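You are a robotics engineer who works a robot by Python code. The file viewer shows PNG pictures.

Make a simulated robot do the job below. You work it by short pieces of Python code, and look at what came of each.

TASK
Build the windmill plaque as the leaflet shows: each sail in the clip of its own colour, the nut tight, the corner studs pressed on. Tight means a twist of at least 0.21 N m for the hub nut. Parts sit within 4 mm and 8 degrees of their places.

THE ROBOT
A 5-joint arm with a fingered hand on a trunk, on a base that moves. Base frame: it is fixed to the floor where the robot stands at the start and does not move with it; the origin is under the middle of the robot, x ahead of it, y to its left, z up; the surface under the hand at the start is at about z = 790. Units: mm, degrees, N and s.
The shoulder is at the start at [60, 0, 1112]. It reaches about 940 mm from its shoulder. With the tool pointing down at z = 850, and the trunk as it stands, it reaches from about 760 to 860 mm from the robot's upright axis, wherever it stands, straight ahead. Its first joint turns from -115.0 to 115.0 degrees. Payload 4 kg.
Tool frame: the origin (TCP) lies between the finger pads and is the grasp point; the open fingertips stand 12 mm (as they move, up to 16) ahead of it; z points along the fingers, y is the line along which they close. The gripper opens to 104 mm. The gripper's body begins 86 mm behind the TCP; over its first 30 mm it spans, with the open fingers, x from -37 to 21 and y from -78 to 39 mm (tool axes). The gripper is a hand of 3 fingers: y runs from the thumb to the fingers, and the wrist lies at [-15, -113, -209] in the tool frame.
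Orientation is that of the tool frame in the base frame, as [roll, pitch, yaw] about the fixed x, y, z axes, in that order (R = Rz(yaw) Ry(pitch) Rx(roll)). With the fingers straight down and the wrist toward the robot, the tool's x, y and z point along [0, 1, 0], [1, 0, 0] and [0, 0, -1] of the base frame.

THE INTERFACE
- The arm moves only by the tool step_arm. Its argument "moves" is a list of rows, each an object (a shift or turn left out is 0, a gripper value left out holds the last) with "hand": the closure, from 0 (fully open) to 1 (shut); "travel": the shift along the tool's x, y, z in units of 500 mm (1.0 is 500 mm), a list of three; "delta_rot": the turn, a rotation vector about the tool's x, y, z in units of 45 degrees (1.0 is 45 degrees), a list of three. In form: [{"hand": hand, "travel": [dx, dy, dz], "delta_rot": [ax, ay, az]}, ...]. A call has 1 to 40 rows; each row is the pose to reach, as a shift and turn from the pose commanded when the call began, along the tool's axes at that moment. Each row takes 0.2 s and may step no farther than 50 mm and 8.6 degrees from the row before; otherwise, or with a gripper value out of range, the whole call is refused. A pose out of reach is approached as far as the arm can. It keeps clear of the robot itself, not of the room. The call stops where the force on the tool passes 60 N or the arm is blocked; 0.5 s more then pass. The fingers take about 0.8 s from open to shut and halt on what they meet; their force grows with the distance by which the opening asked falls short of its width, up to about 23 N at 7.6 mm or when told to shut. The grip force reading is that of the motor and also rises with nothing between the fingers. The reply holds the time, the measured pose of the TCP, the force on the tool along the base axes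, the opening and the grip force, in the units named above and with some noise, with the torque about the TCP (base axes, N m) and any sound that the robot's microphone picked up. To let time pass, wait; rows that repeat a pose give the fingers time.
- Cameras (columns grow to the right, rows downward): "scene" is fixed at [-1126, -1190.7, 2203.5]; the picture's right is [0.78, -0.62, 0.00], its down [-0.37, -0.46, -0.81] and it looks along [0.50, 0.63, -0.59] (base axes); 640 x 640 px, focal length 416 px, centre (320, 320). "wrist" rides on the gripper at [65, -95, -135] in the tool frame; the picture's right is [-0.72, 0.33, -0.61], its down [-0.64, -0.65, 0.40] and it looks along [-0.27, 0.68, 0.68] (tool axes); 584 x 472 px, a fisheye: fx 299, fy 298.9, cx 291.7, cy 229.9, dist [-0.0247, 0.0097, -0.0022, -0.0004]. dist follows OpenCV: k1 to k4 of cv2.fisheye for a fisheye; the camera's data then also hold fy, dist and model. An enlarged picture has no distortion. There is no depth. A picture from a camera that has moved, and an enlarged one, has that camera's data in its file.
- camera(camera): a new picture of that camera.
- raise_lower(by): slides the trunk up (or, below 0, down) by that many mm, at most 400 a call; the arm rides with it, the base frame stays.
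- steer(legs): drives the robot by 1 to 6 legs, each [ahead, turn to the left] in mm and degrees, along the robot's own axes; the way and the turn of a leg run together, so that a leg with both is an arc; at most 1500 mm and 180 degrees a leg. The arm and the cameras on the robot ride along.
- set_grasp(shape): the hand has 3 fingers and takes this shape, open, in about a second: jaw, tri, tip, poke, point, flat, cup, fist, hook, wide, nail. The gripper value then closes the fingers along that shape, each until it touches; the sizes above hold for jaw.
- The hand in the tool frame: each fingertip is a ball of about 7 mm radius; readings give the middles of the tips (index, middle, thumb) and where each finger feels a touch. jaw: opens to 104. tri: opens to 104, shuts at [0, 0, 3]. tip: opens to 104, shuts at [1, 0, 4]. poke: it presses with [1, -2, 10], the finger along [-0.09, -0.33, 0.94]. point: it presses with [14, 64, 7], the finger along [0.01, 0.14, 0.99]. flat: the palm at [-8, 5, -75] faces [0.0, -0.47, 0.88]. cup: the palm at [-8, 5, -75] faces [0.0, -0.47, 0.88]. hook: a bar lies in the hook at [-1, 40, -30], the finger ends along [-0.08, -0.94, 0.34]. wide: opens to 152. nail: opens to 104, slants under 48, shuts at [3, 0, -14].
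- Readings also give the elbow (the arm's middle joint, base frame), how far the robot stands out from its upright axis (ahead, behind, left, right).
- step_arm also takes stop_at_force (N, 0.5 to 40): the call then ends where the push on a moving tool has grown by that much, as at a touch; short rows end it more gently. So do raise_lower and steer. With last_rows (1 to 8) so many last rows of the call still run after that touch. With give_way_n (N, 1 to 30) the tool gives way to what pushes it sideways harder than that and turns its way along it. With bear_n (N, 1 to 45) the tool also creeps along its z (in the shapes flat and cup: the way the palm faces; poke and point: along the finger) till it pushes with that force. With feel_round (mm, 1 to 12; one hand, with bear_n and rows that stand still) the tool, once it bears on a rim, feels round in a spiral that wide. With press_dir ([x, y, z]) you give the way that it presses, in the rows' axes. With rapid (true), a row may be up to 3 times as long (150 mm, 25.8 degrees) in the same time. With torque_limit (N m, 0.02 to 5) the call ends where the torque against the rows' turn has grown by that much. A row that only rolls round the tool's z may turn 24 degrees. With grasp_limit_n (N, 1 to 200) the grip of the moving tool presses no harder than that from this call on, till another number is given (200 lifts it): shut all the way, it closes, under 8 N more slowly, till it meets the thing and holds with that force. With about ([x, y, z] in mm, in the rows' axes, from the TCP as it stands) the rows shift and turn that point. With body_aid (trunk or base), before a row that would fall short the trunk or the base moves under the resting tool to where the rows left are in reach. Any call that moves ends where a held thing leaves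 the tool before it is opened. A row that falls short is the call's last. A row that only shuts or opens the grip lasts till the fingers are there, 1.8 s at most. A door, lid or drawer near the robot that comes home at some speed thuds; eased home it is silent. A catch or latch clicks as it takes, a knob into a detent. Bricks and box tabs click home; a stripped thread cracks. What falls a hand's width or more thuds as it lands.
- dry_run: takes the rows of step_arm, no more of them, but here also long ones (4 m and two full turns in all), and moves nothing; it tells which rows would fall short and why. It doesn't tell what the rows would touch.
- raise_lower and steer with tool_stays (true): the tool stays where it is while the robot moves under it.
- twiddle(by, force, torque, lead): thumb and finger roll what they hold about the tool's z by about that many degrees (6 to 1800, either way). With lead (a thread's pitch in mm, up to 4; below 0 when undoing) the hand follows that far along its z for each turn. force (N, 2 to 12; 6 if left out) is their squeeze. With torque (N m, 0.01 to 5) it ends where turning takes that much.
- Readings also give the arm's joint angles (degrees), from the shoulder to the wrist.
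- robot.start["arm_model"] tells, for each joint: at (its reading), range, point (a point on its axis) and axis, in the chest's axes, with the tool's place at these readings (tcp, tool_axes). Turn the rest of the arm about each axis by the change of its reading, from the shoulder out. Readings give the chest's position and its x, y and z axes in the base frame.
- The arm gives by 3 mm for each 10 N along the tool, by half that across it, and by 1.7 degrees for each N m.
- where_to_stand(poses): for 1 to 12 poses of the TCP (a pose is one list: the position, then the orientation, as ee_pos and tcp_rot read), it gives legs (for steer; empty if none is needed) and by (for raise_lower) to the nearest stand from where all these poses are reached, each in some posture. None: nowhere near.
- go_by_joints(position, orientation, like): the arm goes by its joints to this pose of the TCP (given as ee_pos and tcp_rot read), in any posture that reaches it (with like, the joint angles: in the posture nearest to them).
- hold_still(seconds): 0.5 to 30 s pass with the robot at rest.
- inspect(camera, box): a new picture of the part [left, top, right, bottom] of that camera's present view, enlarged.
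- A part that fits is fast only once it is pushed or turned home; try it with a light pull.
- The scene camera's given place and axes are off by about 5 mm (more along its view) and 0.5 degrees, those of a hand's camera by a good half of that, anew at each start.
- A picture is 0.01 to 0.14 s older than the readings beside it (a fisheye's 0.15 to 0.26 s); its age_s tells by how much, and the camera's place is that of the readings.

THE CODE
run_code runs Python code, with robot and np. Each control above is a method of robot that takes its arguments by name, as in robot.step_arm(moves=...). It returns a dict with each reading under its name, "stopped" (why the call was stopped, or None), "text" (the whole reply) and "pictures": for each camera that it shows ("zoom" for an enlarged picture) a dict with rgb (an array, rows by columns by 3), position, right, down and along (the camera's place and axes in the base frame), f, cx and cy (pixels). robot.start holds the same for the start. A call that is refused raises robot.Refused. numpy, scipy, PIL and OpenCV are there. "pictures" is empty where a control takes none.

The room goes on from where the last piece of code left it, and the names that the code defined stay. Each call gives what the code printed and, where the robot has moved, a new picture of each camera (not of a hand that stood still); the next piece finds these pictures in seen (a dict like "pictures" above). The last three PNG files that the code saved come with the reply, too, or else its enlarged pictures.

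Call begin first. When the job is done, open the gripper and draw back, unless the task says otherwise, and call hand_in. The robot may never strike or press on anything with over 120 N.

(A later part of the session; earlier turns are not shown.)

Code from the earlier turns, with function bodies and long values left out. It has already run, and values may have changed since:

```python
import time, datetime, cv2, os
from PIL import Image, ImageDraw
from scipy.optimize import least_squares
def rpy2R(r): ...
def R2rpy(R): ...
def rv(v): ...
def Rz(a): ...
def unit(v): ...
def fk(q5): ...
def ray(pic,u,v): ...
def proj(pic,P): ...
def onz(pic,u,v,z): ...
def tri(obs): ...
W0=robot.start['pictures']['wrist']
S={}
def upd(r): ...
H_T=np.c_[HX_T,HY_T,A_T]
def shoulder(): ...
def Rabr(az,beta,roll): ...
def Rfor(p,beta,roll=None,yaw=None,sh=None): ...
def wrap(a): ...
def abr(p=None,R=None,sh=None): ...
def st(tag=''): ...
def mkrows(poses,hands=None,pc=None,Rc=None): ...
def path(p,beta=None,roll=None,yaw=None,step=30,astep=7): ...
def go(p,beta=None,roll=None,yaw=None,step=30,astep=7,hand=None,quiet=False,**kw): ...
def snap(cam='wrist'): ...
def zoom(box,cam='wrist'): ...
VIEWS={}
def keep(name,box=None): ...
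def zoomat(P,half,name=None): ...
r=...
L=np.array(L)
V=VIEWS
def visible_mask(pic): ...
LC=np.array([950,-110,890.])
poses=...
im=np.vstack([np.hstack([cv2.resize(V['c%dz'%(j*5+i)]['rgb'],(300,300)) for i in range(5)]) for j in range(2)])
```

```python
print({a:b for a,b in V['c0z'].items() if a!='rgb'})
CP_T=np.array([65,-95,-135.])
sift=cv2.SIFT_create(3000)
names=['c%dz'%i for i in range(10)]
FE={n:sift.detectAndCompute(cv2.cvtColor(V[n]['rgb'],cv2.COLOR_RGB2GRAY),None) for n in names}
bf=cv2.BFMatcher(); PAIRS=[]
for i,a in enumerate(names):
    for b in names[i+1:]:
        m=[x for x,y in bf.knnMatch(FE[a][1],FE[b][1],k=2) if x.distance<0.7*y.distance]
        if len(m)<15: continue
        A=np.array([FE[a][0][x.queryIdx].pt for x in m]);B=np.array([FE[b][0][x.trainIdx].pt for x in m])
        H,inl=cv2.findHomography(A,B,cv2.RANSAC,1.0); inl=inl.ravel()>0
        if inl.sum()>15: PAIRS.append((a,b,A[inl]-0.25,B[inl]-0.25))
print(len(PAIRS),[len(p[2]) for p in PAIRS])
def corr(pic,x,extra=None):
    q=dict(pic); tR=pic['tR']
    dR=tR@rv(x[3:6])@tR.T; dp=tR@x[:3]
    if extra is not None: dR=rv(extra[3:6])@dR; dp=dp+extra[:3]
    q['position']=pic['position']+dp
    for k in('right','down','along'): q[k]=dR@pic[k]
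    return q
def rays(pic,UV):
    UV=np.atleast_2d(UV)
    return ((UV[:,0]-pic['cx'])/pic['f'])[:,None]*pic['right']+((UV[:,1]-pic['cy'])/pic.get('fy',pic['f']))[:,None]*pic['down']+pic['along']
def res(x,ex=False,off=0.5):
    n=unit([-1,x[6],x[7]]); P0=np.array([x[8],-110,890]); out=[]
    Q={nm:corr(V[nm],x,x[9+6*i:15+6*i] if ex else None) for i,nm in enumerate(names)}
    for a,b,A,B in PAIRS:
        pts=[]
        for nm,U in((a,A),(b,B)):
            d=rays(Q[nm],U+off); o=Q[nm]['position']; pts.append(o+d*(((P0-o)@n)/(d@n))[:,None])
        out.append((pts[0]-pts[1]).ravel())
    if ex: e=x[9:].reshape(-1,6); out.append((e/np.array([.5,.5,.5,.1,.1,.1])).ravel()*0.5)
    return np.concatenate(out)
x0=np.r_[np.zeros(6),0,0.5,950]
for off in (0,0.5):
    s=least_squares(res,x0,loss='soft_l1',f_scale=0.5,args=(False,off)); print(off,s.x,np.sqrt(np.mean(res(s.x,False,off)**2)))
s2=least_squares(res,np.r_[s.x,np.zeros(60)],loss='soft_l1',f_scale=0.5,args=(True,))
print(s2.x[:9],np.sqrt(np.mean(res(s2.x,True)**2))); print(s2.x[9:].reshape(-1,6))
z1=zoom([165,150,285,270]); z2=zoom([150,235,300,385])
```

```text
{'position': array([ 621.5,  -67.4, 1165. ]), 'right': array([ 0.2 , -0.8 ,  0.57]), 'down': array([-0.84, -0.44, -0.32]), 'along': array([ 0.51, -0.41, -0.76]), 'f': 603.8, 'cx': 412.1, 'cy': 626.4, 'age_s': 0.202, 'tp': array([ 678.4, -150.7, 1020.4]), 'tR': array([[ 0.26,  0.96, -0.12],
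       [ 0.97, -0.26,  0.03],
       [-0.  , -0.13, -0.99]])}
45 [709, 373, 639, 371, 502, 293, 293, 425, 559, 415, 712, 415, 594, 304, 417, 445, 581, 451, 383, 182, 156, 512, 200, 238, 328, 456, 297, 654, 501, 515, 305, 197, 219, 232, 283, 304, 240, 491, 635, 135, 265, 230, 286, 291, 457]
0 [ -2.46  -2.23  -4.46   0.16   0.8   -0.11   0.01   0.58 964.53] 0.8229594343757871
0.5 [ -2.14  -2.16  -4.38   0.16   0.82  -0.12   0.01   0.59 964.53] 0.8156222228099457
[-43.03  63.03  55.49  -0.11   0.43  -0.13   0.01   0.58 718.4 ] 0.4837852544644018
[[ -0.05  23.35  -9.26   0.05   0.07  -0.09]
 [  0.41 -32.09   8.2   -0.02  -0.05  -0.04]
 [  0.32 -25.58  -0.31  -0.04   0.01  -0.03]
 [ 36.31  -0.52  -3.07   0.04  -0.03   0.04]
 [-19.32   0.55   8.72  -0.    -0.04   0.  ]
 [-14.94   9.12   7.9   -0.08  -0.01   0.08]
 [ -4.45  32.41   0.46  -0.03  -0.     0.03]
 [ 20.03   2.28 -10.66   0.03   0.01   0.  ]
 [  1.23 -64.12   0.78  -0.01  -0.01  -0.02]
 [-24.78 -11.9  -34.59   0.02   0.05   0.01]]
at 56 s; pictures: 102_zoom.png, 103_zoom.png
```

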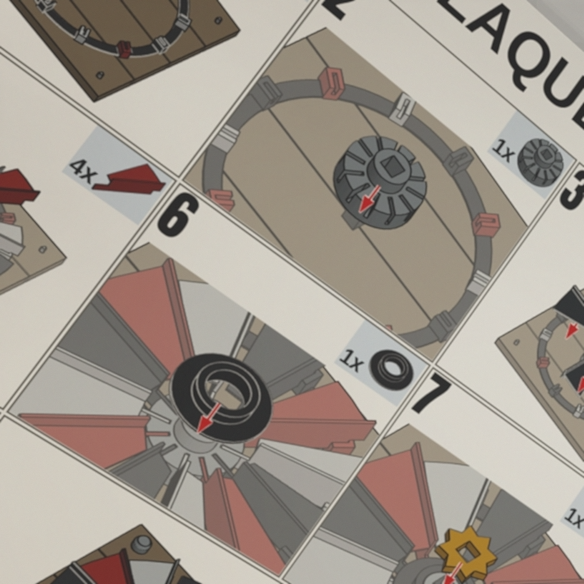

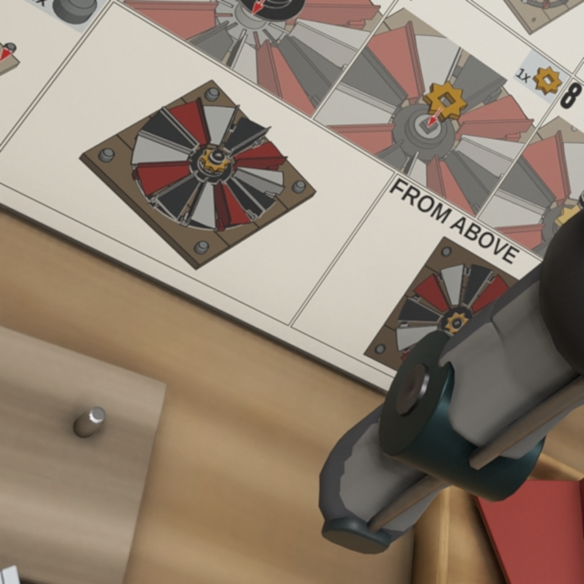

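```python
rng=np.random.default_rng(0)
PS=[]
for a,b,A,B in PAIRS:
    i=rng.choice(len(A),min(60,len(A)),replace=False); PS.append((a,b,A[i],B[i]))
def res(x,ex=False,off=0.5,fs=1.0):
    n=unit([-1,x[6],x[7]]); P0=np.array([x[8],-110,890]); out=[]
    Q={nm:corr(V[nm],x,x[10+6*i:16+6*i] if ex else None) for i,nm in enumerate(names)}
    for q in Q.values(): q['f']=q['f']*(1+x[9]*fs/100)
    for a,b,A,B in PS:
        d=rays(Q[a],A+off); o=Q[a]['position']; P=o+d*(((P0-o)@n)/(d@n))[:,None]
        out.append((proj(Q[b],P)-(B+off)).ravel())
    if ex: e=x[10:].reshape(-1,6); out.append((e/np.array([.5,.5,.5,.1,.1,.1])).ravel()*0.5)
    out.append([x[9]*0.01])
    return np.concatenate(out)
x0=np.r_[np.zeros(6),0,0.5,950,0]
for off in (0,0.5):
  for fs in (0,1):
    s=least_squares(res,x0,args=(False,off,fs)); print(off,fs,s.x,np.sqrt(np.mean(res(s.x,False,off,fs)**2)))
for fs in (0,1):
    s2=least_squares(res,np.r_[s.x,np.zeros(60)],args=(True,0.5,fs))
    print(s2.x[:10],np.sqrt(np.mean(res(s2.x,True,0.5,fs)**2))); print(s2.x[10:].reshape(-1,6))
```

```text
0 0 [ -2.44  -2.69  -4.62   0.12   0.79  -0.13   0.01   0.59 964.34   0.  ] 1.674794844152628
0 1 [ -2.78  -2.22  -4.12   0.11   0.79  -0.15   0.01   0.58 964.02  -0.2 ] 1.672554208185408
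0.5 0 [ -2.1   -2.62  -4.55   0.12   0.8   -0.13   0.01   0.59 964.37   0.  ] 1.6589717522450849
0.5 1 [ -2.49  -2.07  -3.98   0.11   0.8   -0.16   0.01   0.59 964.    -0.23] 1.6560434251206626
[ -0.12  -3.45  -2.83  -0.11   0.48  -0.11   0.01   0.58 963.46  -0.  ] 0.2799378903035493
[[ 0.24 -0.48 -0.67  0.04  0.08 -0.11]
 [ 0.74  0.4  -0.29 -0.01 -0.03 -0.03]
 [-0.76  0.23  0.29 -0.   -0.01 -0.  ]
 [ 0.43  0.09  0.57  0.07 -0.08  0.07]
 [ 0.04 -0.85  0.24  0.01 -0.08  0.02]
 [ 0.22 -0.01  0.53 -0.08 -0.02  0.07]
 [-0.01 -0.24  0.6  -0.04 -0.01  0.01]
 [-0.15  0.44 -0.08  0.08  0.04  0.03]
 [-0.99 -0.14 -0.28  0.03  0.05  0.03]
 [ 0.24  0.55 -0.91  0.02  0.04 -0.01]]
[ -0.13  -3.42  -2.81  -0.11   0.48  -0.11   0.01   0.58 963.49  -0.01] 0.27993028690029403
[[ 0.24 -0.48 -0.67  0.04  0.08 -0.11]
 [ 0.74  0.4  -0.3  -0.01 -0.03 -0.03]
 [-0.75  0.22  0.3  -0.   -0.   -0.  ]
 [ 0.43  0.09  0.57  0.07 -0.08  0.07]
 [ 0.04 -0.84  0.25  0.01 -0.08  0.02]
 [ 0.22 -0.01  0.53 -0.08 -0.02  0.07]
 [-0.02 -0.24  0.59 -0.04 -0.02  0.01]
 [-0.16  0.44 -0.08  0.08  0.04  0.03]
 [-0.98 -0.13 -0.28  0.03  0.05  0.03]
 [ 0.24  0.54 -0.92  0.02  0.04 -0.01]]
at 56 s; pictures: none, as the robot has not moved
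```

```python
HE=s2.x[:6].copy()
LOG=[]
def keep(name,box=None):
    pic=snap() if box is None else zoom(box)
    pic=dict(pic); pic['tp']=S['p'].copy(); pic['tR']=S['R'].copy(); pic['q']=S['q'].copy(); pic['cp']=S['cp'].copy(); pic['cR']=S['cR'].copy()
    VIEWS[name]=pic; return C(name)
def C(name): return corr(VIEWS[name],HE)
def settle(t=0.5): return upd(robot.hold_still(seconds=t))
def zoomat(P,half,name='last'):
    pic=keep('full'); c=proj(pic,P)[0]
    c=np.clip(c,[half,half],[584-half,472-half])
    return keep(name,[c[0]-half,c[1]-half,c[0]+half,c[1]+half])
def save(name,*ims,scale=1):
    ims=[i['rgb'] if isinstance(i,dict) else i for i in ims]
    h=max(i.shape[0] for i in ims)
    im=np.hstack([np.pad(i,((0,h-i.shape[0]),(0,0),(0,0))) for i in ims])
    if scale!=1: im=cv2.resize(im,None,fx=scale,fy=scale,interpolation=cv2.INTER_AREA if scale<1 else cv2.INTER_CUBIC)
    Image.fromarray(im).save(name)
go([620,-60,980],35,0); go([600,-70,940],35,0); settle()
keep('a0')
a=zoomat([679,2,850],48,'a0post'); b=zoomat([680,125,820],48,'a0clip')
save('a.png',a,b)
go([640,-60,980],0,0); go([640,-70,950],0,0); settle()
keep('a1')
a=zoomat([679,2,850],48,'a1post'); b=zoomat([680,125,820],48,'a1clip')
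save('b.png',a,b)
```

```text
go t 57.2 p [619.3 -59.7 981.1] abr [-7.67 35.2  -0.17  0.  ] F [ 0.5  0.2 -0.3] T [0.   0.03 0.03] w 103.7 gf 0.1 q [  7.7  23.5 109.4  11.9   0.1] base [1.2 2.  0.1] cz 1112.0  
go t 57.9 p [599.1 -71.1 941.1] abr [-9.15 34.9   0.12  0.08] F [ 0.   0.2 -1. ] T [-0.01  0.    0.  ] w 103.7 gf 0.0 q [  9.1  25.7 114.1   5.3   0. ] base [1.2 2.  0.1] cz 1112.1  
go t 60.1 p [641.5 -60.9 980.1] abr [-7.46  0.2   0.16 -0.  ] F [ 0.1 -0.2 -0.3] T [ 0.01  0.01 -0.03] w 103.7 gf 0.1 q [ 7.5 47.7 64.3 67.9 -0.3] base [1.2 2.  0.1] cz 1112.1  
go t 60.8 p [638.5 -69.8 947.2] abr [-8.36 -0.    0.26 -0.  ] F [-0.1  0.  -0.3] T [ 0.   -0.01 -0.01] w 103.7 gf 0.1 q [ 8.3 49.5 66.2 64.4 -0.3] base [1.2 2.  0.1] cz 1112.0
at 61 s; pictures: scene, wrist, a.png, b.png
```

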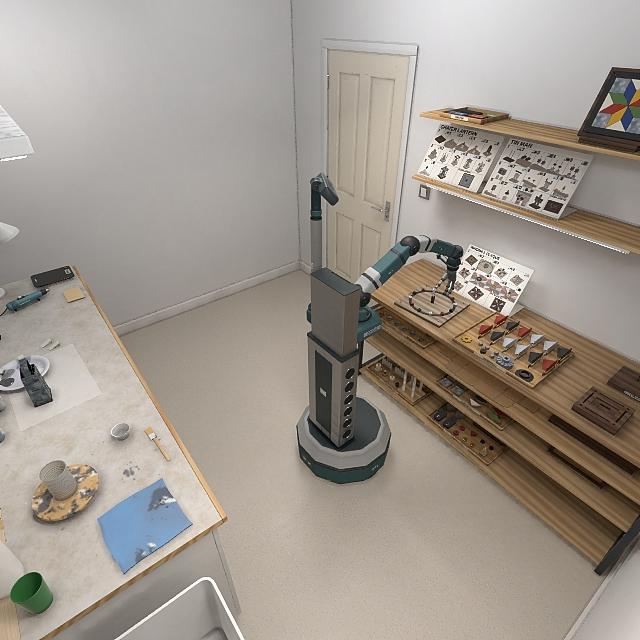

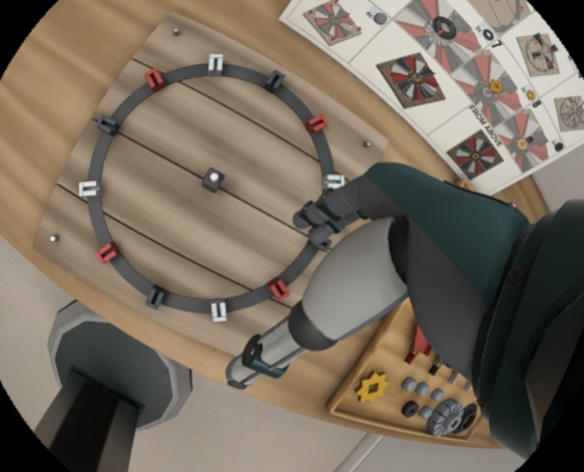

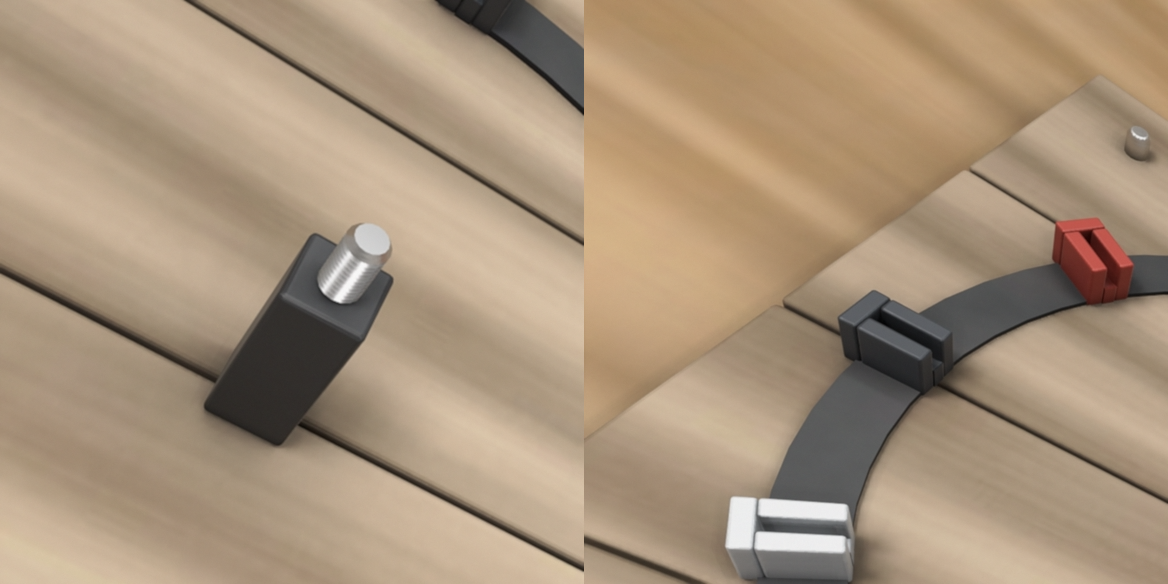

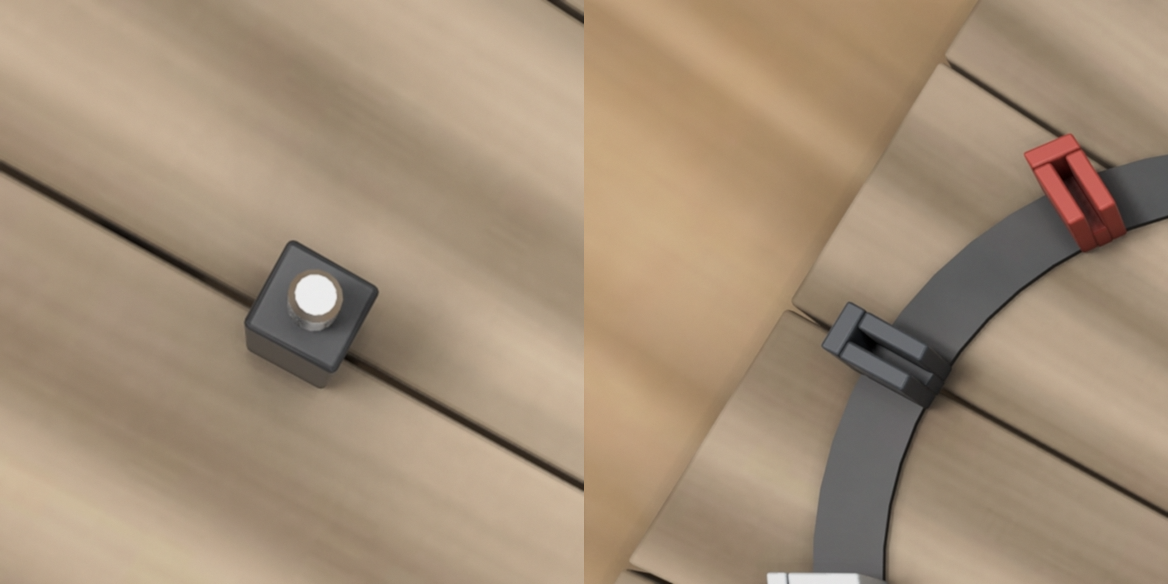

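```python
def T3(*obs):
    P,r=tri([(C(a),u,v) for a,u,v in obs]); return np.r_[P,r.max()]
print('tip',T3(('a0post',372,240),('a1post',315,295)))
for n,a,b in [('FL',(315,232),(290,239)),('FR',(395,276),(380,290)),('NR',(363,340),(333,374)),('NL',(279,295),(243,322)),('NLb',(203,407),(246,347)),('NRb',(280,446),(324,389))]:
    print(n,T3(('a0post',*a),('a1post',*b)))
for n,a,b in [('blk out far',(874,290),(849,302)),('blk out near',(838,319),(821,343)),('blk in near',(931,354),(905,388)),('blk in far',(952,335),(928,350)),('blk in near bot',(926,394),(926,408)),('red o1',(1057,221),(1024,153)),('red o2',(1100,218),(1072,134)),('gap',(784,303),(793,305)),('gap2',(971,169),(944,62))]:
    print(n,T3(('a0clip',a[0]-584,a[1]),('a1clip',b[0]-584,b[1])))
```

```text
tip [678.97   2.19 874.63   0.58]
FL [685.92  10.27 858.64   0.63]
FR [687.06  -4.84 859.     0.38]
NR [671.85  -5.92 859.14   0.46]
NL [671.14   9.28 858.32   0.67]
NLb [670.98   9.25 813.46   0.48]
NRb [672.19  -6.08 813.27   0.42]
blk out far [675.44 140.12 829.44   0.35]
blk out near [663.04 140.2  827.57   0.71]
blk in near [664.42 117.66 834.18   0.41]
blk in far [676.08 120.59 829.39   0.42]
blk in near bot [663.74 119.4  814.38   0.69]
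red o1 [732.87 128.87 830.41   0.32]
red o2 [744.6  122.73 830.51   0.44]
gap [668.27 158.92 810.63   0.41]
gap2 [745.14 163.44 813.15   0.34]
at 61 s; pictures: none, as the robot has not moved
```

```python
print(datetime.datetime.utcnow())
print('edge',onz(C('p0'),60,193,793),onz(C('p0'),200,316,793),onz(C('t0'),100,352,793),onz(C('t0'),380,318,793))
def basepose():
    return S['cp'][0],S['cp'][1],np.degrees(np.arctan2(S['cR'][1,0],S['cR'][0,0]))
def drive(x,y,h=0,**kw):
    bx,by,bh=basepose(); d=np.hypot(x-bx,y-by); a=np.degrees(np.arctan2(y-by,x-bx))
    if abs(wrap(a-bh))+abs(wrap(h-a))>abs(wrap(a+180-bh))+abs(wrap(h-a-180))+1: a=wrap(a+180); d=-d
    legs=[[0,float(wrap(a-bh))],[float(d),0],[0,float(wrap(h-a))]]
    legs=[l for l in legs if abs(l[0])>1 or abs(l[1])>0.3]
    r=upd(robot.steer(legs=legs,**kw)); st('drive'); return r
go([560,-30,1060],10,0)
drive(60,-480,0)
print(S['r']['text'])
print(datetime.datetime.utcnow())
```

```text
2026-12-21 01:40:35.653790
edge [490.84 255.14 793.  ] [482.69 -22.11 793.  ] [ 475.61 -254.22  793.  ] [ 463.72 -711.39  793.  ]
go t 62.8 p [ 559.5  -27.6 1061.8] abr [-4.9   9.9  -0.19 -0.04] F [ 0.4  0.6 -0.4] T [ 0.01  0.01 -0.01] w 103.7 gf 0.1 q [ 5.  21.  93.9 55.1  0. ] base [1.2 2.  0.1] cz 1112.0  
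drive t 72.6 p [ 617.6 -523.9 1062.7] abr [-7.11  9.7   0.01  0.  ] F [-0.8 -0.5 -0.3] T [ 0.01  0.02 -0.01] w 103.7 gf 0.0 q [ 5.  21.1 93.7 55.5  0. ] base [  63.6 -474.1   -2.1] cz 1112.2  
time_s: 72.6
ee_pos: [617.6, -523.9, 1062.7]
tcp_rot: [-152.7, 0.0, 82.9]
contact_force: [-0.8, -0.5, -0.3]
ft_torque: [0.01, 0.02, -0.01]
width: 103.7
gripper_force: 0.0
shape: jaw
fingertips: [[6.0, 58.2, 2.6], [-11.7, 58.6, 3.7], [0.1, -58.7, 2.1]]
joint angles: [5.0, 21.1, 0.0, 93.7, 0.0, 55.5, 0.0]
elbow: [273.4, -494.8, 1413.0]
trunk travel left (down, up): [-625.0, 365.0]
robot x, y, heading: [63.6, -474.1, -2.1]
stands out: [645.0, 286.0, 326.0, 326.0]
chest position: [58.9, -474.7, 1112.2]
chest axes: [[0.9993, -0.0369, 0.0], [0.0369, 0.9993, 0.0001], [0.0, -0.0001, 1.0]]
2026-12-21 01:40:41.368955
at 73 s; pictures: scene, wrist
```

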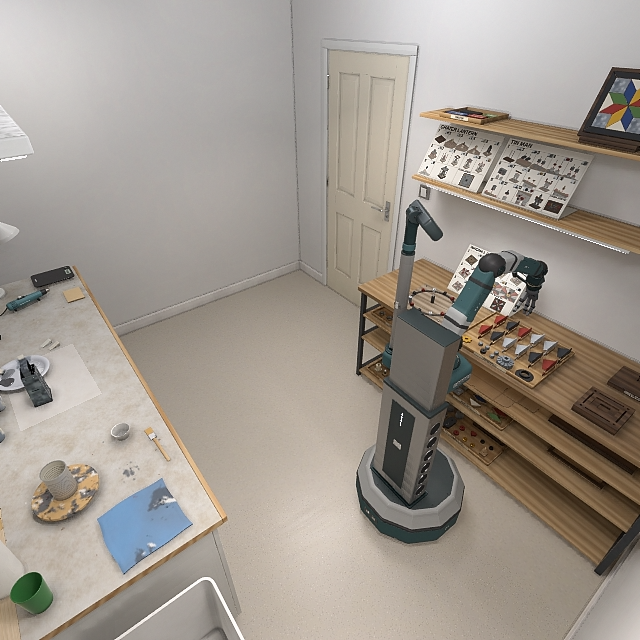

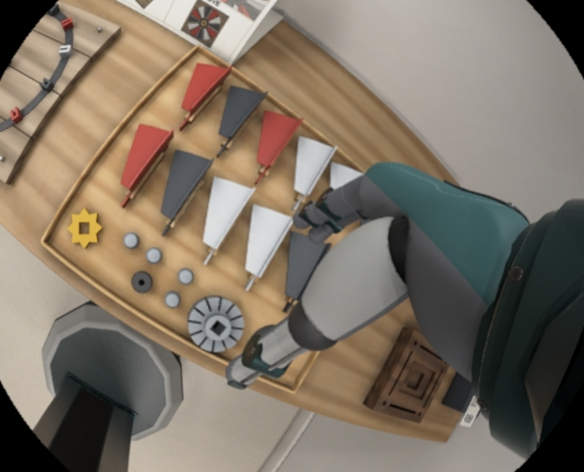

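```python
print(onz(keep('u0'),216,326,830))
go([660,-760,980],10,0); go([660,-760,940],10,-20); settle()
a=zoomat([680,-690,820],70,'s0')
go([680,-790,950],5,-165); settle()
b=zoomat([680,-700,820],70,'s1')
save('a.png',a,b)
go([600,-740,980],20,-20)
go([570,-720,900],60,-20); settle()
c=zoomat([680,-690,820],70,'s2')
d=zoomat([585,-540,815],55,'h0')
save('b.png',c,d)
```

```text
[ 543.67 -559.02  830.  ]
go t 74.9 p [ 658.6 -759.5  980.2] abr [-29.03   9.9   -0.25  -0.15] F [-0.7 -0.4 -0.3] T [ 0.01 -0.04 -0.01] w 103.7 gf 0.0 q [26.9 44.5 69.5 56.   0.2] base [  63.6 -474.1   -2.2] cz 1112.3  
go t 76.0 p [ 662.  -760.9  938.1] abr [-30.07   9.99 -19.91   0.01] F [ 0.6  0.5 -1.2] T [0.01 0.   0.03] w 103.7 gf 0.0 q [27.9 46.4 73.4 50.1 19.9] base [  63.6 -474.1   -2.2] cz 1112.2  
go t 81.3 p [ 678.9 -790.7  952. ] abr [ -28.8     5.26 -164.94    0.07] F [ 0.9  0.6 -0.2] T [ 0.01 -0.01 -0.02] w 103.7 gf 0.1 q [ 26.6  43.   78.2  53.5 165. ] base [  63.6 -474.1   -2.2] cz 1112.2  
go t 87.6 p [ 599.8 -739.7  978.3] abr [-31.38  20.1  -20.03  -0.07] F [ 0.7 -0.6 -0.1] T [-0.03  0.    0.  ] w 103.7 gf 0.0 q [ 29.3  27.3 100.4  32.2  20. ] base [  63.6 -474.1   -2.2] cz 1112.2  
go t 89.1 p [ 569.9 -719.7  900.5] abr [-31.12  60.2  -20.46  -0.33] F [ 0.5 -1.1 -0.5] T [0.03 0.01 0.03] w 103.7 gf 0.2 q [ 29.2  31.8 136.3 -48.2  20.3] base [  63.6 -474.1   -2.2] cz 1112.3
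at 90 s; pictures: scene, wrist, a.png, b.png
```

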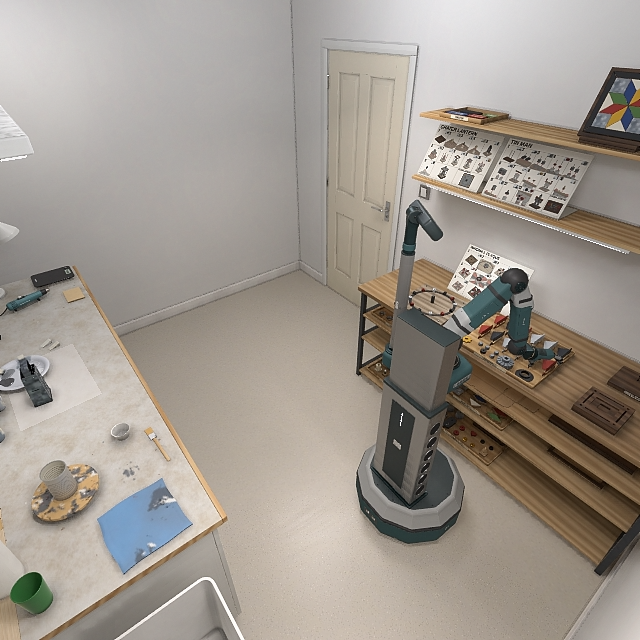

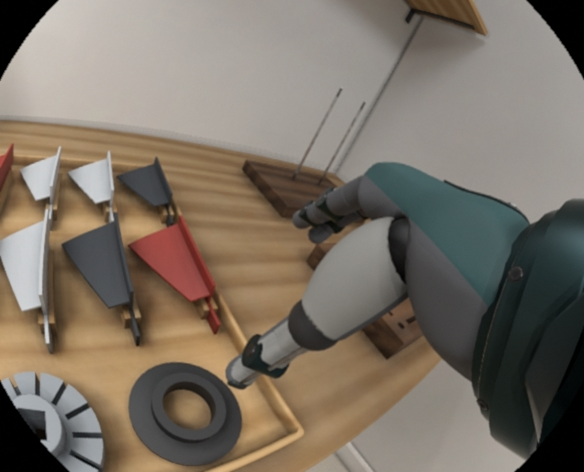

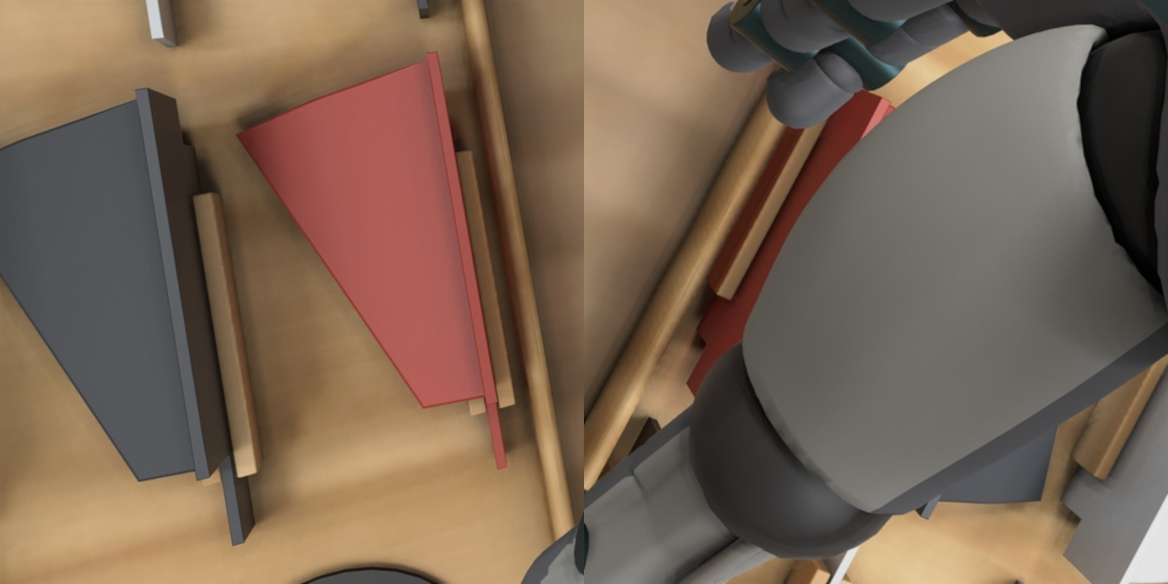

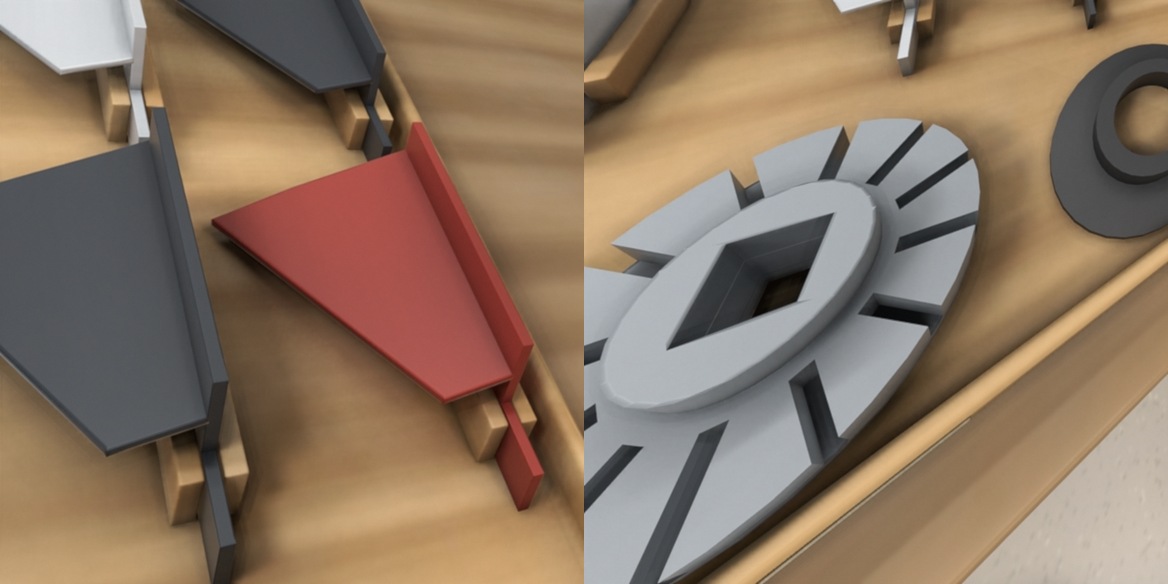

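```python
for n,a,b in [('R rib tip L',(427,53),(412,123)),('R rib tip R',(437,52),(421,123)),('R rib root L',(484,403),(521,347)),('R rib root R',(497,402),(532,346)),
 ('R tab L',(498,468),(532,477)),('R tab R',(507,467),(544,476)),('R blade corner',(236,134),(212,220)),('R blade in',(424,408),(444,396)),('R join in',(483,396),(512,375)),('R join out',(428,60),(406,150)),
 ('R railR fr',(515,405),(538,421)),('R railL fl',(471,413),(490,429)),
 ('K rib tip L',(135,89),(152,108)),('K rib tip R',(148,88),(165,108)),('K rib root L',(196,479),(213,383)),('K rib root R',(209,477),(228,382)),('K tab L',(233,545),(219,546)),('K tab R',(244,544),(236,545)),('K blade in',(138,481),(106,448)),('K join in',(194,470),(208,420)),('K railR fr',(256,474),(249,474)),('K railR fl',(238,476),(224,478))]:
    print(n,T3(('s0',*a),('s2',*b)))
go([590,-740,970],20,-10)
go([660,-830,940],15,10); settle()
a=zoomat([680,-700,820],70,'s3')
go([600,-700,970],5,0); go([560,-620,930],0,0); settle()
d=zoomat([545,-558,815],60,'h1')
save('a.png',a,d)
```

```text
R rib tip L [ 733.42 -722.03  833.81    0.05]
R rib tip R [ 733.21 -724.8   834.15    0.02]
R rib root L [ 633.2  -719.58  833.61    0.25]
R rib root R [ 632.69 -722.8   833.89    0.02]
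R tab L [ 608.54 -720.83  810.24    0.03]
R tab R [ 607.93 -723.66  810.5     0.25]
R blade corner [ 722.67 -666.94  802.97    0.1 ]
R blade in [ 633.48 -703.49  817.72    0.1 ]
R join in [ 632.96 -720.3   822.86    0.42]
R join out [ 733.01 -722.62  822.91    0.04]
R railR fr [ 625.3  -729.42  810.42    0.28]
R railL fl [ 626.54 -716.24  809.24    0.  ]
K rib tip L [ 735.01 -650.16  833.85    0.05]
K rib tip R [ 734.72 -653.11  834.26    0.05]
K rib root L [ 634.58 -648.36  834.06    0.27]
K rib root R [ 634.22 -651.16  834.12    0.2 ]
K tab L [ 610.   -649.    811.09    0.02]
K tab R [ 609.31 -651.81  811.17    0.17]
K blade in [ 634.96 -631.63  817.38    0.01]
K join in [ 634.23 -647.41  823.42    1.8 ]
K railR fr [ 626.73 -657.59  810.38    0.2 ]
K railR fl [ 627.45 -652.97  809.63    0.09]
go t 91.7 p [ 589.1 -739.9  969.8] abr [-31.43  19.76 -10.03  -0.08] F [ 0.4 -0.3 -0.1] T [0.01 0.03 0.03] w 103.7 gf 0.1 q [ 29.3  27.4 101.5  31.2   9.9] base [  63.6 -474.1   -2.2] cz 1112.2  
go t 92.9 p [ 660.9 -829.4  941.9] abr [-33.77  14.94  10.13  -0.11] F [-0.7  0.6  1. ] T [-0.02 -0.02 -0.01] w 103.7 gf 0.1 q [ 31.6  50.7  64.9  49.3 -10.1] base [  63.6 -474.1   -2.2] cz 1112.3  
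go t 94.9 p [ 600.2 -700.7  970.4] abr [-26.51   5.1    0.02  -0.1 ] F [0.3 0.2 0.6] T [0.03 0.01 0.03] w 103.7 gf 0.0 q [24.4 35.  87.8 52.1 -0.1] base [  63.6 -474.1   -2.2] cz 1112.2  
go t 96.1 p [ 561.5 -619.3  926.9] abr [-19.64   0.1    0.04  -0.1 ] F [-0.9 -0.3 -0.6] T [ 0.04  0.03 -0.01] w 103.7 gf 0.2 q [ 17.4  32.6 100.5  46.8   0.1] base [  63.6 -474.1   -2.2] cz 1112.2
at 97 s; pictures: scene, wrist, a.png
```

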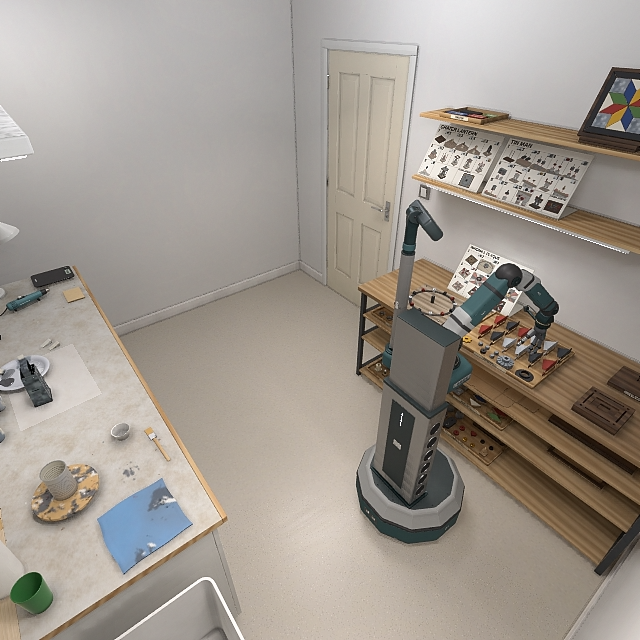

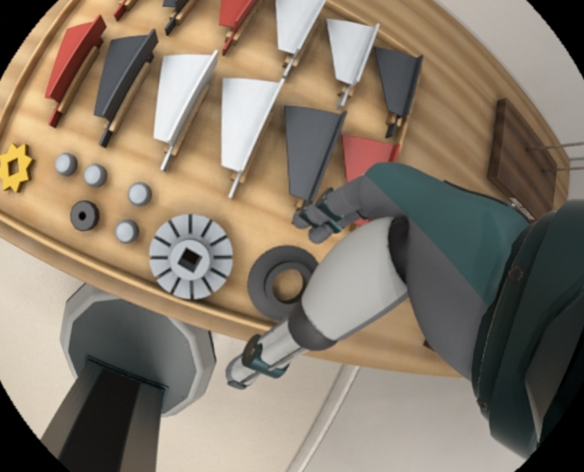

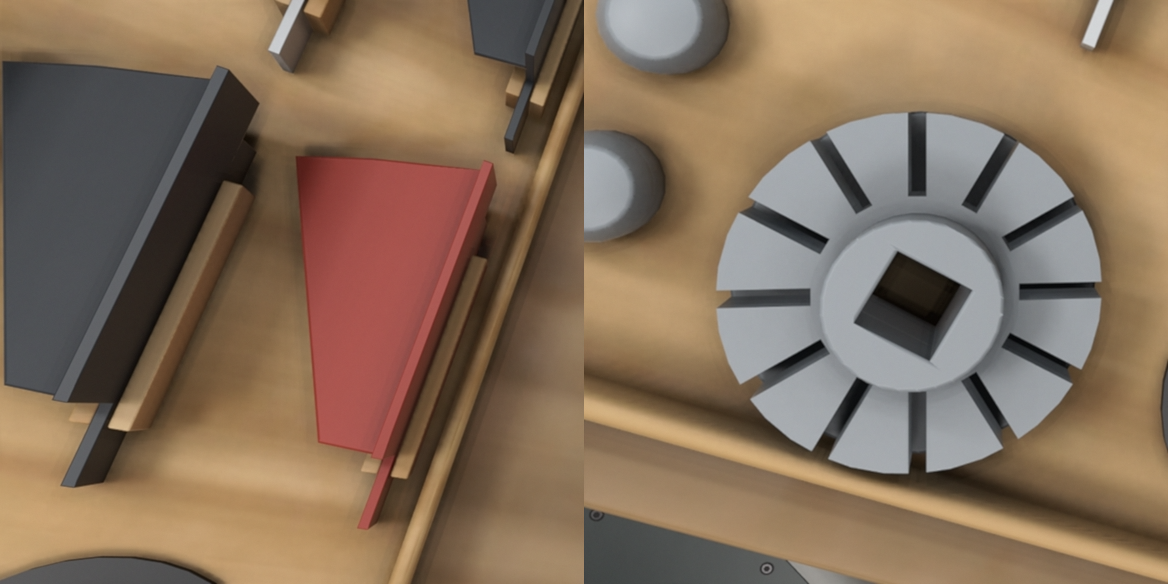

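```python
def onplane(pic,u,v,P0,n):
    o,d=ray(pic,u,v); n=np.array(n,float); return o+d*((np.array(P0)-o)@n)/(d@n)
c=C('s3')
print(T3(('s0',148,88),('s2',165,108),('s3',228,69)),T3(('s0',209,477),('s2',228,382),('s3',69,401)),T3(('s0',244,544),('s2',236,545),('s3',77,486)))
A=onz(c,228,69,834.1);B=onz(c,69,401,834.1); u=unit(A-B); n=np.cross(u,[0,0,1])
for nm,p in dict(tiptop=(228,69),tipbot=(259,103),notch1=(244,134),notch2=(257,152),tabbot=(104,482),tabtop=(77,486),step=(114,403)).items():
    P=onplane(c,*p,A,n); print(nm,(P-B)@u+25,P[2])
print('tab bottom s2',onplane(C('s2'),517,510,[608.3,-720.8,810],[0.02,1,0]))
for n,a,b in [('hole1',(725,243),(895,248)),('hole2',(835,213),(973,289)),('hole3',(800,303),(932,361)),('hole4',(666,349),(853,322)),('slot in',(727,422),(812,303)),('slot in2',(643,446),(825,252)),('slot',(815,361),(826,349))]:
    print(n,T3(('h0',a[0]-584,a[1]),('h1',b[0]-584,b[1])))
```

```text
[ 734.32 -652.95  834.6     0.43] [ 634.11 -651.18  834.17    0.28] [ 609.4  -651.91  810.96    0.29]
tiptop 125.25714416094128 834.1
tipbot 126.36014991369277 804.0484423023388
notch1 114.61210489023838 804.5431394443895
notch2 113.52798618744214 788.4264788416915
tabbot -0.5143658741609372 790.6677194591944
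tabtop -0.008131620556582675 807.3227496808609
step 24.397524152110147 808.240272989886
tab bottom s2 [ 608.01 -720.79  796.91]
hole1 [ 553.97 -555.1   838.31    1.41]
hole2 [ 550.68 -572.12  838.05    1.16]
hole3 [ 534.02 -569.52  837.61    1.11]
hole4 [ 537.4  -552.55  838.93    1.3 ]
slot in [ 528.97 -545.42  778.13    6.71]
slot in2 [ 538.04 -537.2   771.05    0.11]
slot [ 525.55 -558.31  803.99   11.64]
at 97 s; pictures: none, as the robot has not moved
```

```python
SC=robot.start['pictures']['scene']
def grip(h,n=1,**kw):
    r=upd(robot.step_arm(moves=[{'hand':float(h)}]*n,**kw)); return r
def szoom(P,half):
    c=proj(SC,P)[0]; return robot.inspect(camera='scene',box=[int(c[0]-half),int(c[1]-half),int(c[0]+half),int(c[1]+half)])['pictures']['zoom']
go([560,-700,1080],0,0)
p=np.array([540,-850,1100.])
go(p,0,0)
d=unit(SC['position']-p); print(d)
go(p,0,yaw=np.degrees(np.arctan2(d[1],d[0]))+90)
ims=[]
for h in (0.7,0.8,0.9,0.97):
    r=grip(h,3); print(h,r['width'],r['fingertips'],r['gripper_force'])
ims.append(szoom(p+[0,0,50],25)); keep('jawshut')
print(r['text'])
upd(robot.set_grasp(shape='tip'))
for h in (0.7,0.8,0.9,0.97):
    r=grip(h,3); print(h,r['width'],r['fingertips'],r['gripper_force'])
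ims.append(szoom(p+[0,0,50],25)); keep('tipshut')
save('a.png',*ims); save('b.png',V['jawshut'],V['tipshut'])
HZ=ims
```

```text
go t 98.2 p [ 559.6 -702.2 1079.4] abr [-28.8  -0.    0.5  -0. ] F [-0.1 -0.3 -0.2] T [ 0.01 -0.02 -0.01] w 103.7 gf 0.0 q [26.5 26.1 83.6 70.3 -0.4] base [  63.6 -474.1   -2.2] cz 1112.2  
go t 99.8 p [ 537.3 -850.6 1101.8] abr [-43.32  -0.4    0.12  -0.  ] F [ 0.5  0.5 -0.7] T [ 0.01 -0.01  0.  ] w 103.7 gf 0.0 q [41.2 38.4 60.6 81.4 -0.3] base [  63.6 -474.1   -2.2] cz 1112.2  
[-0.82 -0.17  0.54]
go t 101.4 p [ 541.4 -848.3 1099. ] abr [-44.6    0.22 -33.9   -0.03] F [ 0.1  0.3 -0.6] T [0.03 0.02 0.  ] w 103.7 gf 0.2 q [42.5 35.1 66.2 78.4 33.9] base [  63.6 -474.1   -2.2] cz 1112.2  
0.7 31.4 [[5.9, 21.8, 5.0], [-11.2, 22.7, 4.0], [-0.1, -24.5, 2.5]] 0.0
0.8 19.1 [[5.8, 17.6, 4.5], [-11.1, 17.5, 4.1], [0.0, -18.0, 3.5]] 0.0
0.9 8.7 [[6.3, 10.5, 3.8], [-11.4, 12.2, 3.4], [0.1, -9.5, 1.9]] 0.0
0.97 3.8 [[5.4, 7.1, 2.7], [-11.2, 6.9, 2.8], [-0.1, -3.3, 0.9]] 0.2
time_s: 107.3
ee_pos: [541.1, -848.3, 1099.2]
tcp_rot: [-143.3, -0.2, 11.6]
contact_force: [0.5, -0.2, 0.6]
mean force: [-0.06, 0.05, 0.04]
ft_torque: [0.03, -0.01, -0.04]
width: 3.8
gripper_force: 0.2
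shape: jaw
fingertips: [[5.4, 7.1, 2.7], [-11.2, 6.9, 2.8], [-0.1, -3.3, 0.9]]
joint angles: [42.5, 35.1, 0.0, 66.2, 0.0, 78.4, 33.7]
elbow: [283.6, -634.2, 1367.9]
joints allow a turn about the tool's z of: [0.0, 0.0]
trunk travel left (down, up): [-625.0, 365.0]
robot x, y, heading: [63.6, -474.1, -2.2]
stands out: [577.0, 286.0, 326.0, 447.0]
chest position: [59.0, -474.6, 1112.2]
chest axes: [[0.9993, -0.0381, 0.0], [0.0381, 0.9993, 0.0], [0.0, 0.0, 1.0]]
0.7 29.8 [[0.7, 22.2, 4.5], [-8.9, -3.7, -47.2], [-1.2, -22.6, 3.1]] 0.1
0.8 17.1 [[-0.1, 17.1, 3.1], [-8.9, -3.7, -47.2], [-0.1, -18.3, 3.0]] 0.1
0.9 10.2 [[1.6, 11.7, 4.2], [-8.9, -3.7, -47.2], [0.4, -12.6, 2.6]] 0.1
0.97 4.8 [[1.2, 9.3, 4.3], [-8.9, -3.7, -47.2], [-0.1, -10.2, 3.9]] 0.0
at 114 s; pictures: scene, wrist, a.png, b.png
```

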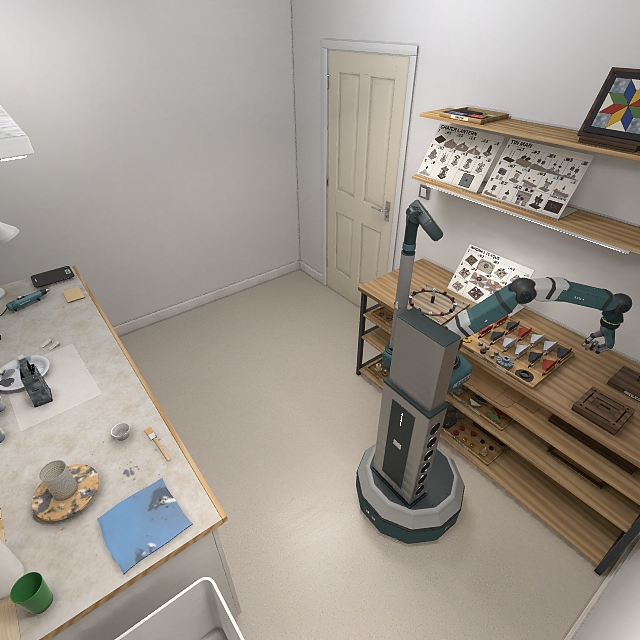

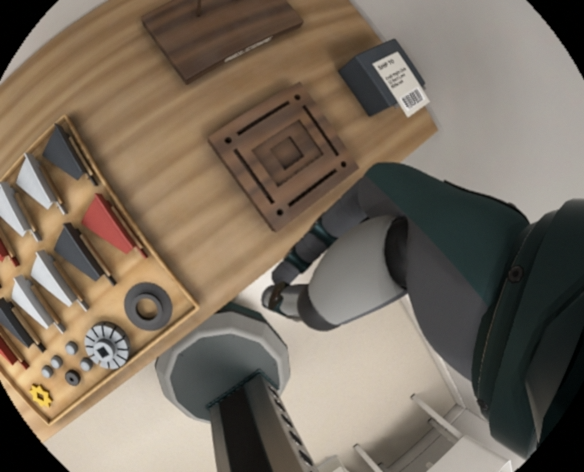

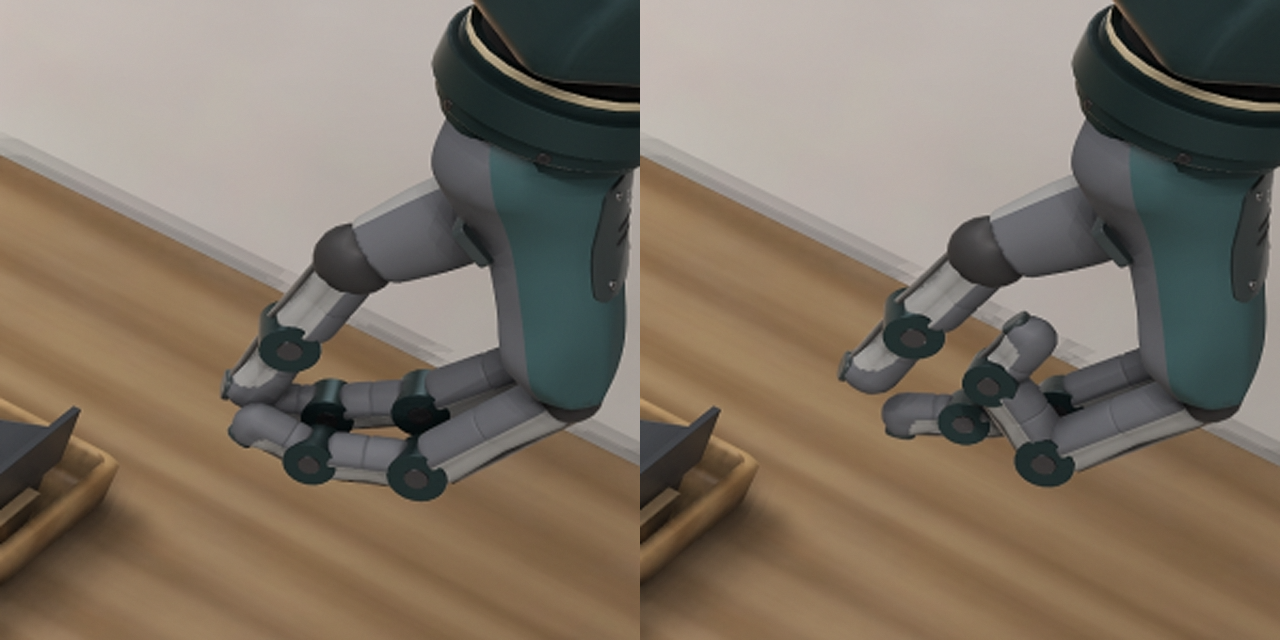

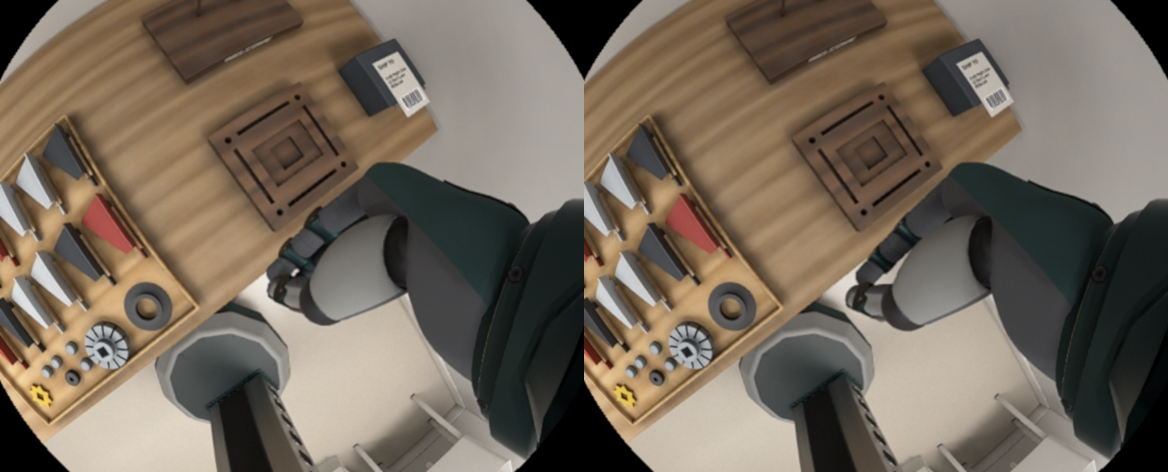

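```python
def toT(pic,u,v,x):
    P=onplane(pic,u,v,S['p']+S['R']@np.array([x,0,0]),S['R'][:,0]); return S['R'].T@(P-S['p'])
z=HZ[0]
ref=toT(z,252,424,-11)-np.array([-11,7,3]); print(ref)
for n,u,v,x in [('mid tip',252,424,-11),('mid dip',308,466,-19),('mid pip',416,478,-19),('mid mcp',575,400,-11),('th tip',250,385,0),('th ip',290,351,-9),('th mcp',350,260,0),('th cmc',470,205,0),('palm back',625,320,-20)]:
    t=toT(z,u,v,x)-ref; print(n,t,'hand frame',H_T.T@t)
z=HZ[1]
for n,u,v,x in [('idx tip',903-640,413,1),('idx dip',960-640,425,-6),('th tip',868-640,372,0),('th ip',913-640,338,-9),('mid pip',1043-640,466,-19)]:
    t=toT(z,u,v,x)-ref; print(n,t,'hand frame',H_T.T@t)
```

```text
[ -0.   -19.2  -10.38]
mid tip [-11.   7.   3.] hand frame [-11.     3.79   6.61]
mid dip [-19.    23.14  -6.46] hand frame [-19.    22.37   8.77]
mid pip [-19.    38.9  -30.61] hand frame [-19.    49.49  -1.04]
mid mcp [-11.    36.28 -80.02] hand frame [-11.    77.13 -42.08]
th tip [ 0.   -0.94  1.06] hand frame [ 0.   -1.39  0.28]
th ip [ -9.    -9.91 -20.59] hand frame [ -9.     4.48 -22.41]
th mcp [  0.   -26.65 -49.2 ] hand frame [ -0.     8.33 -55.33]
th cmc [  0.   -28.6  -88.36] hand frame [ -0.    30.34 -87.78]
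palm back [ -20.     14.75 -110.99] hand frame [-20.    78.58 -79.77]
idx tip [1.   9.55 4.18] hand frame [1.   5.11 9.08]
idx dip [ -6.    17.15 -11.23] hand frame [-6.   20.45  1.36]
th tip [ 0.   -7.54  3.88] hand frame [-0.   -8.36 -1.44]
th ip [ -9.   -15.83 -19.07] hand frame [ -9.    -1.17 -24.76]
mid pip [-19.    33.83 -29.88] hand frame [-19.   45.   -3.5]
at 114 s; pictures: none, as the robot has not moved
```

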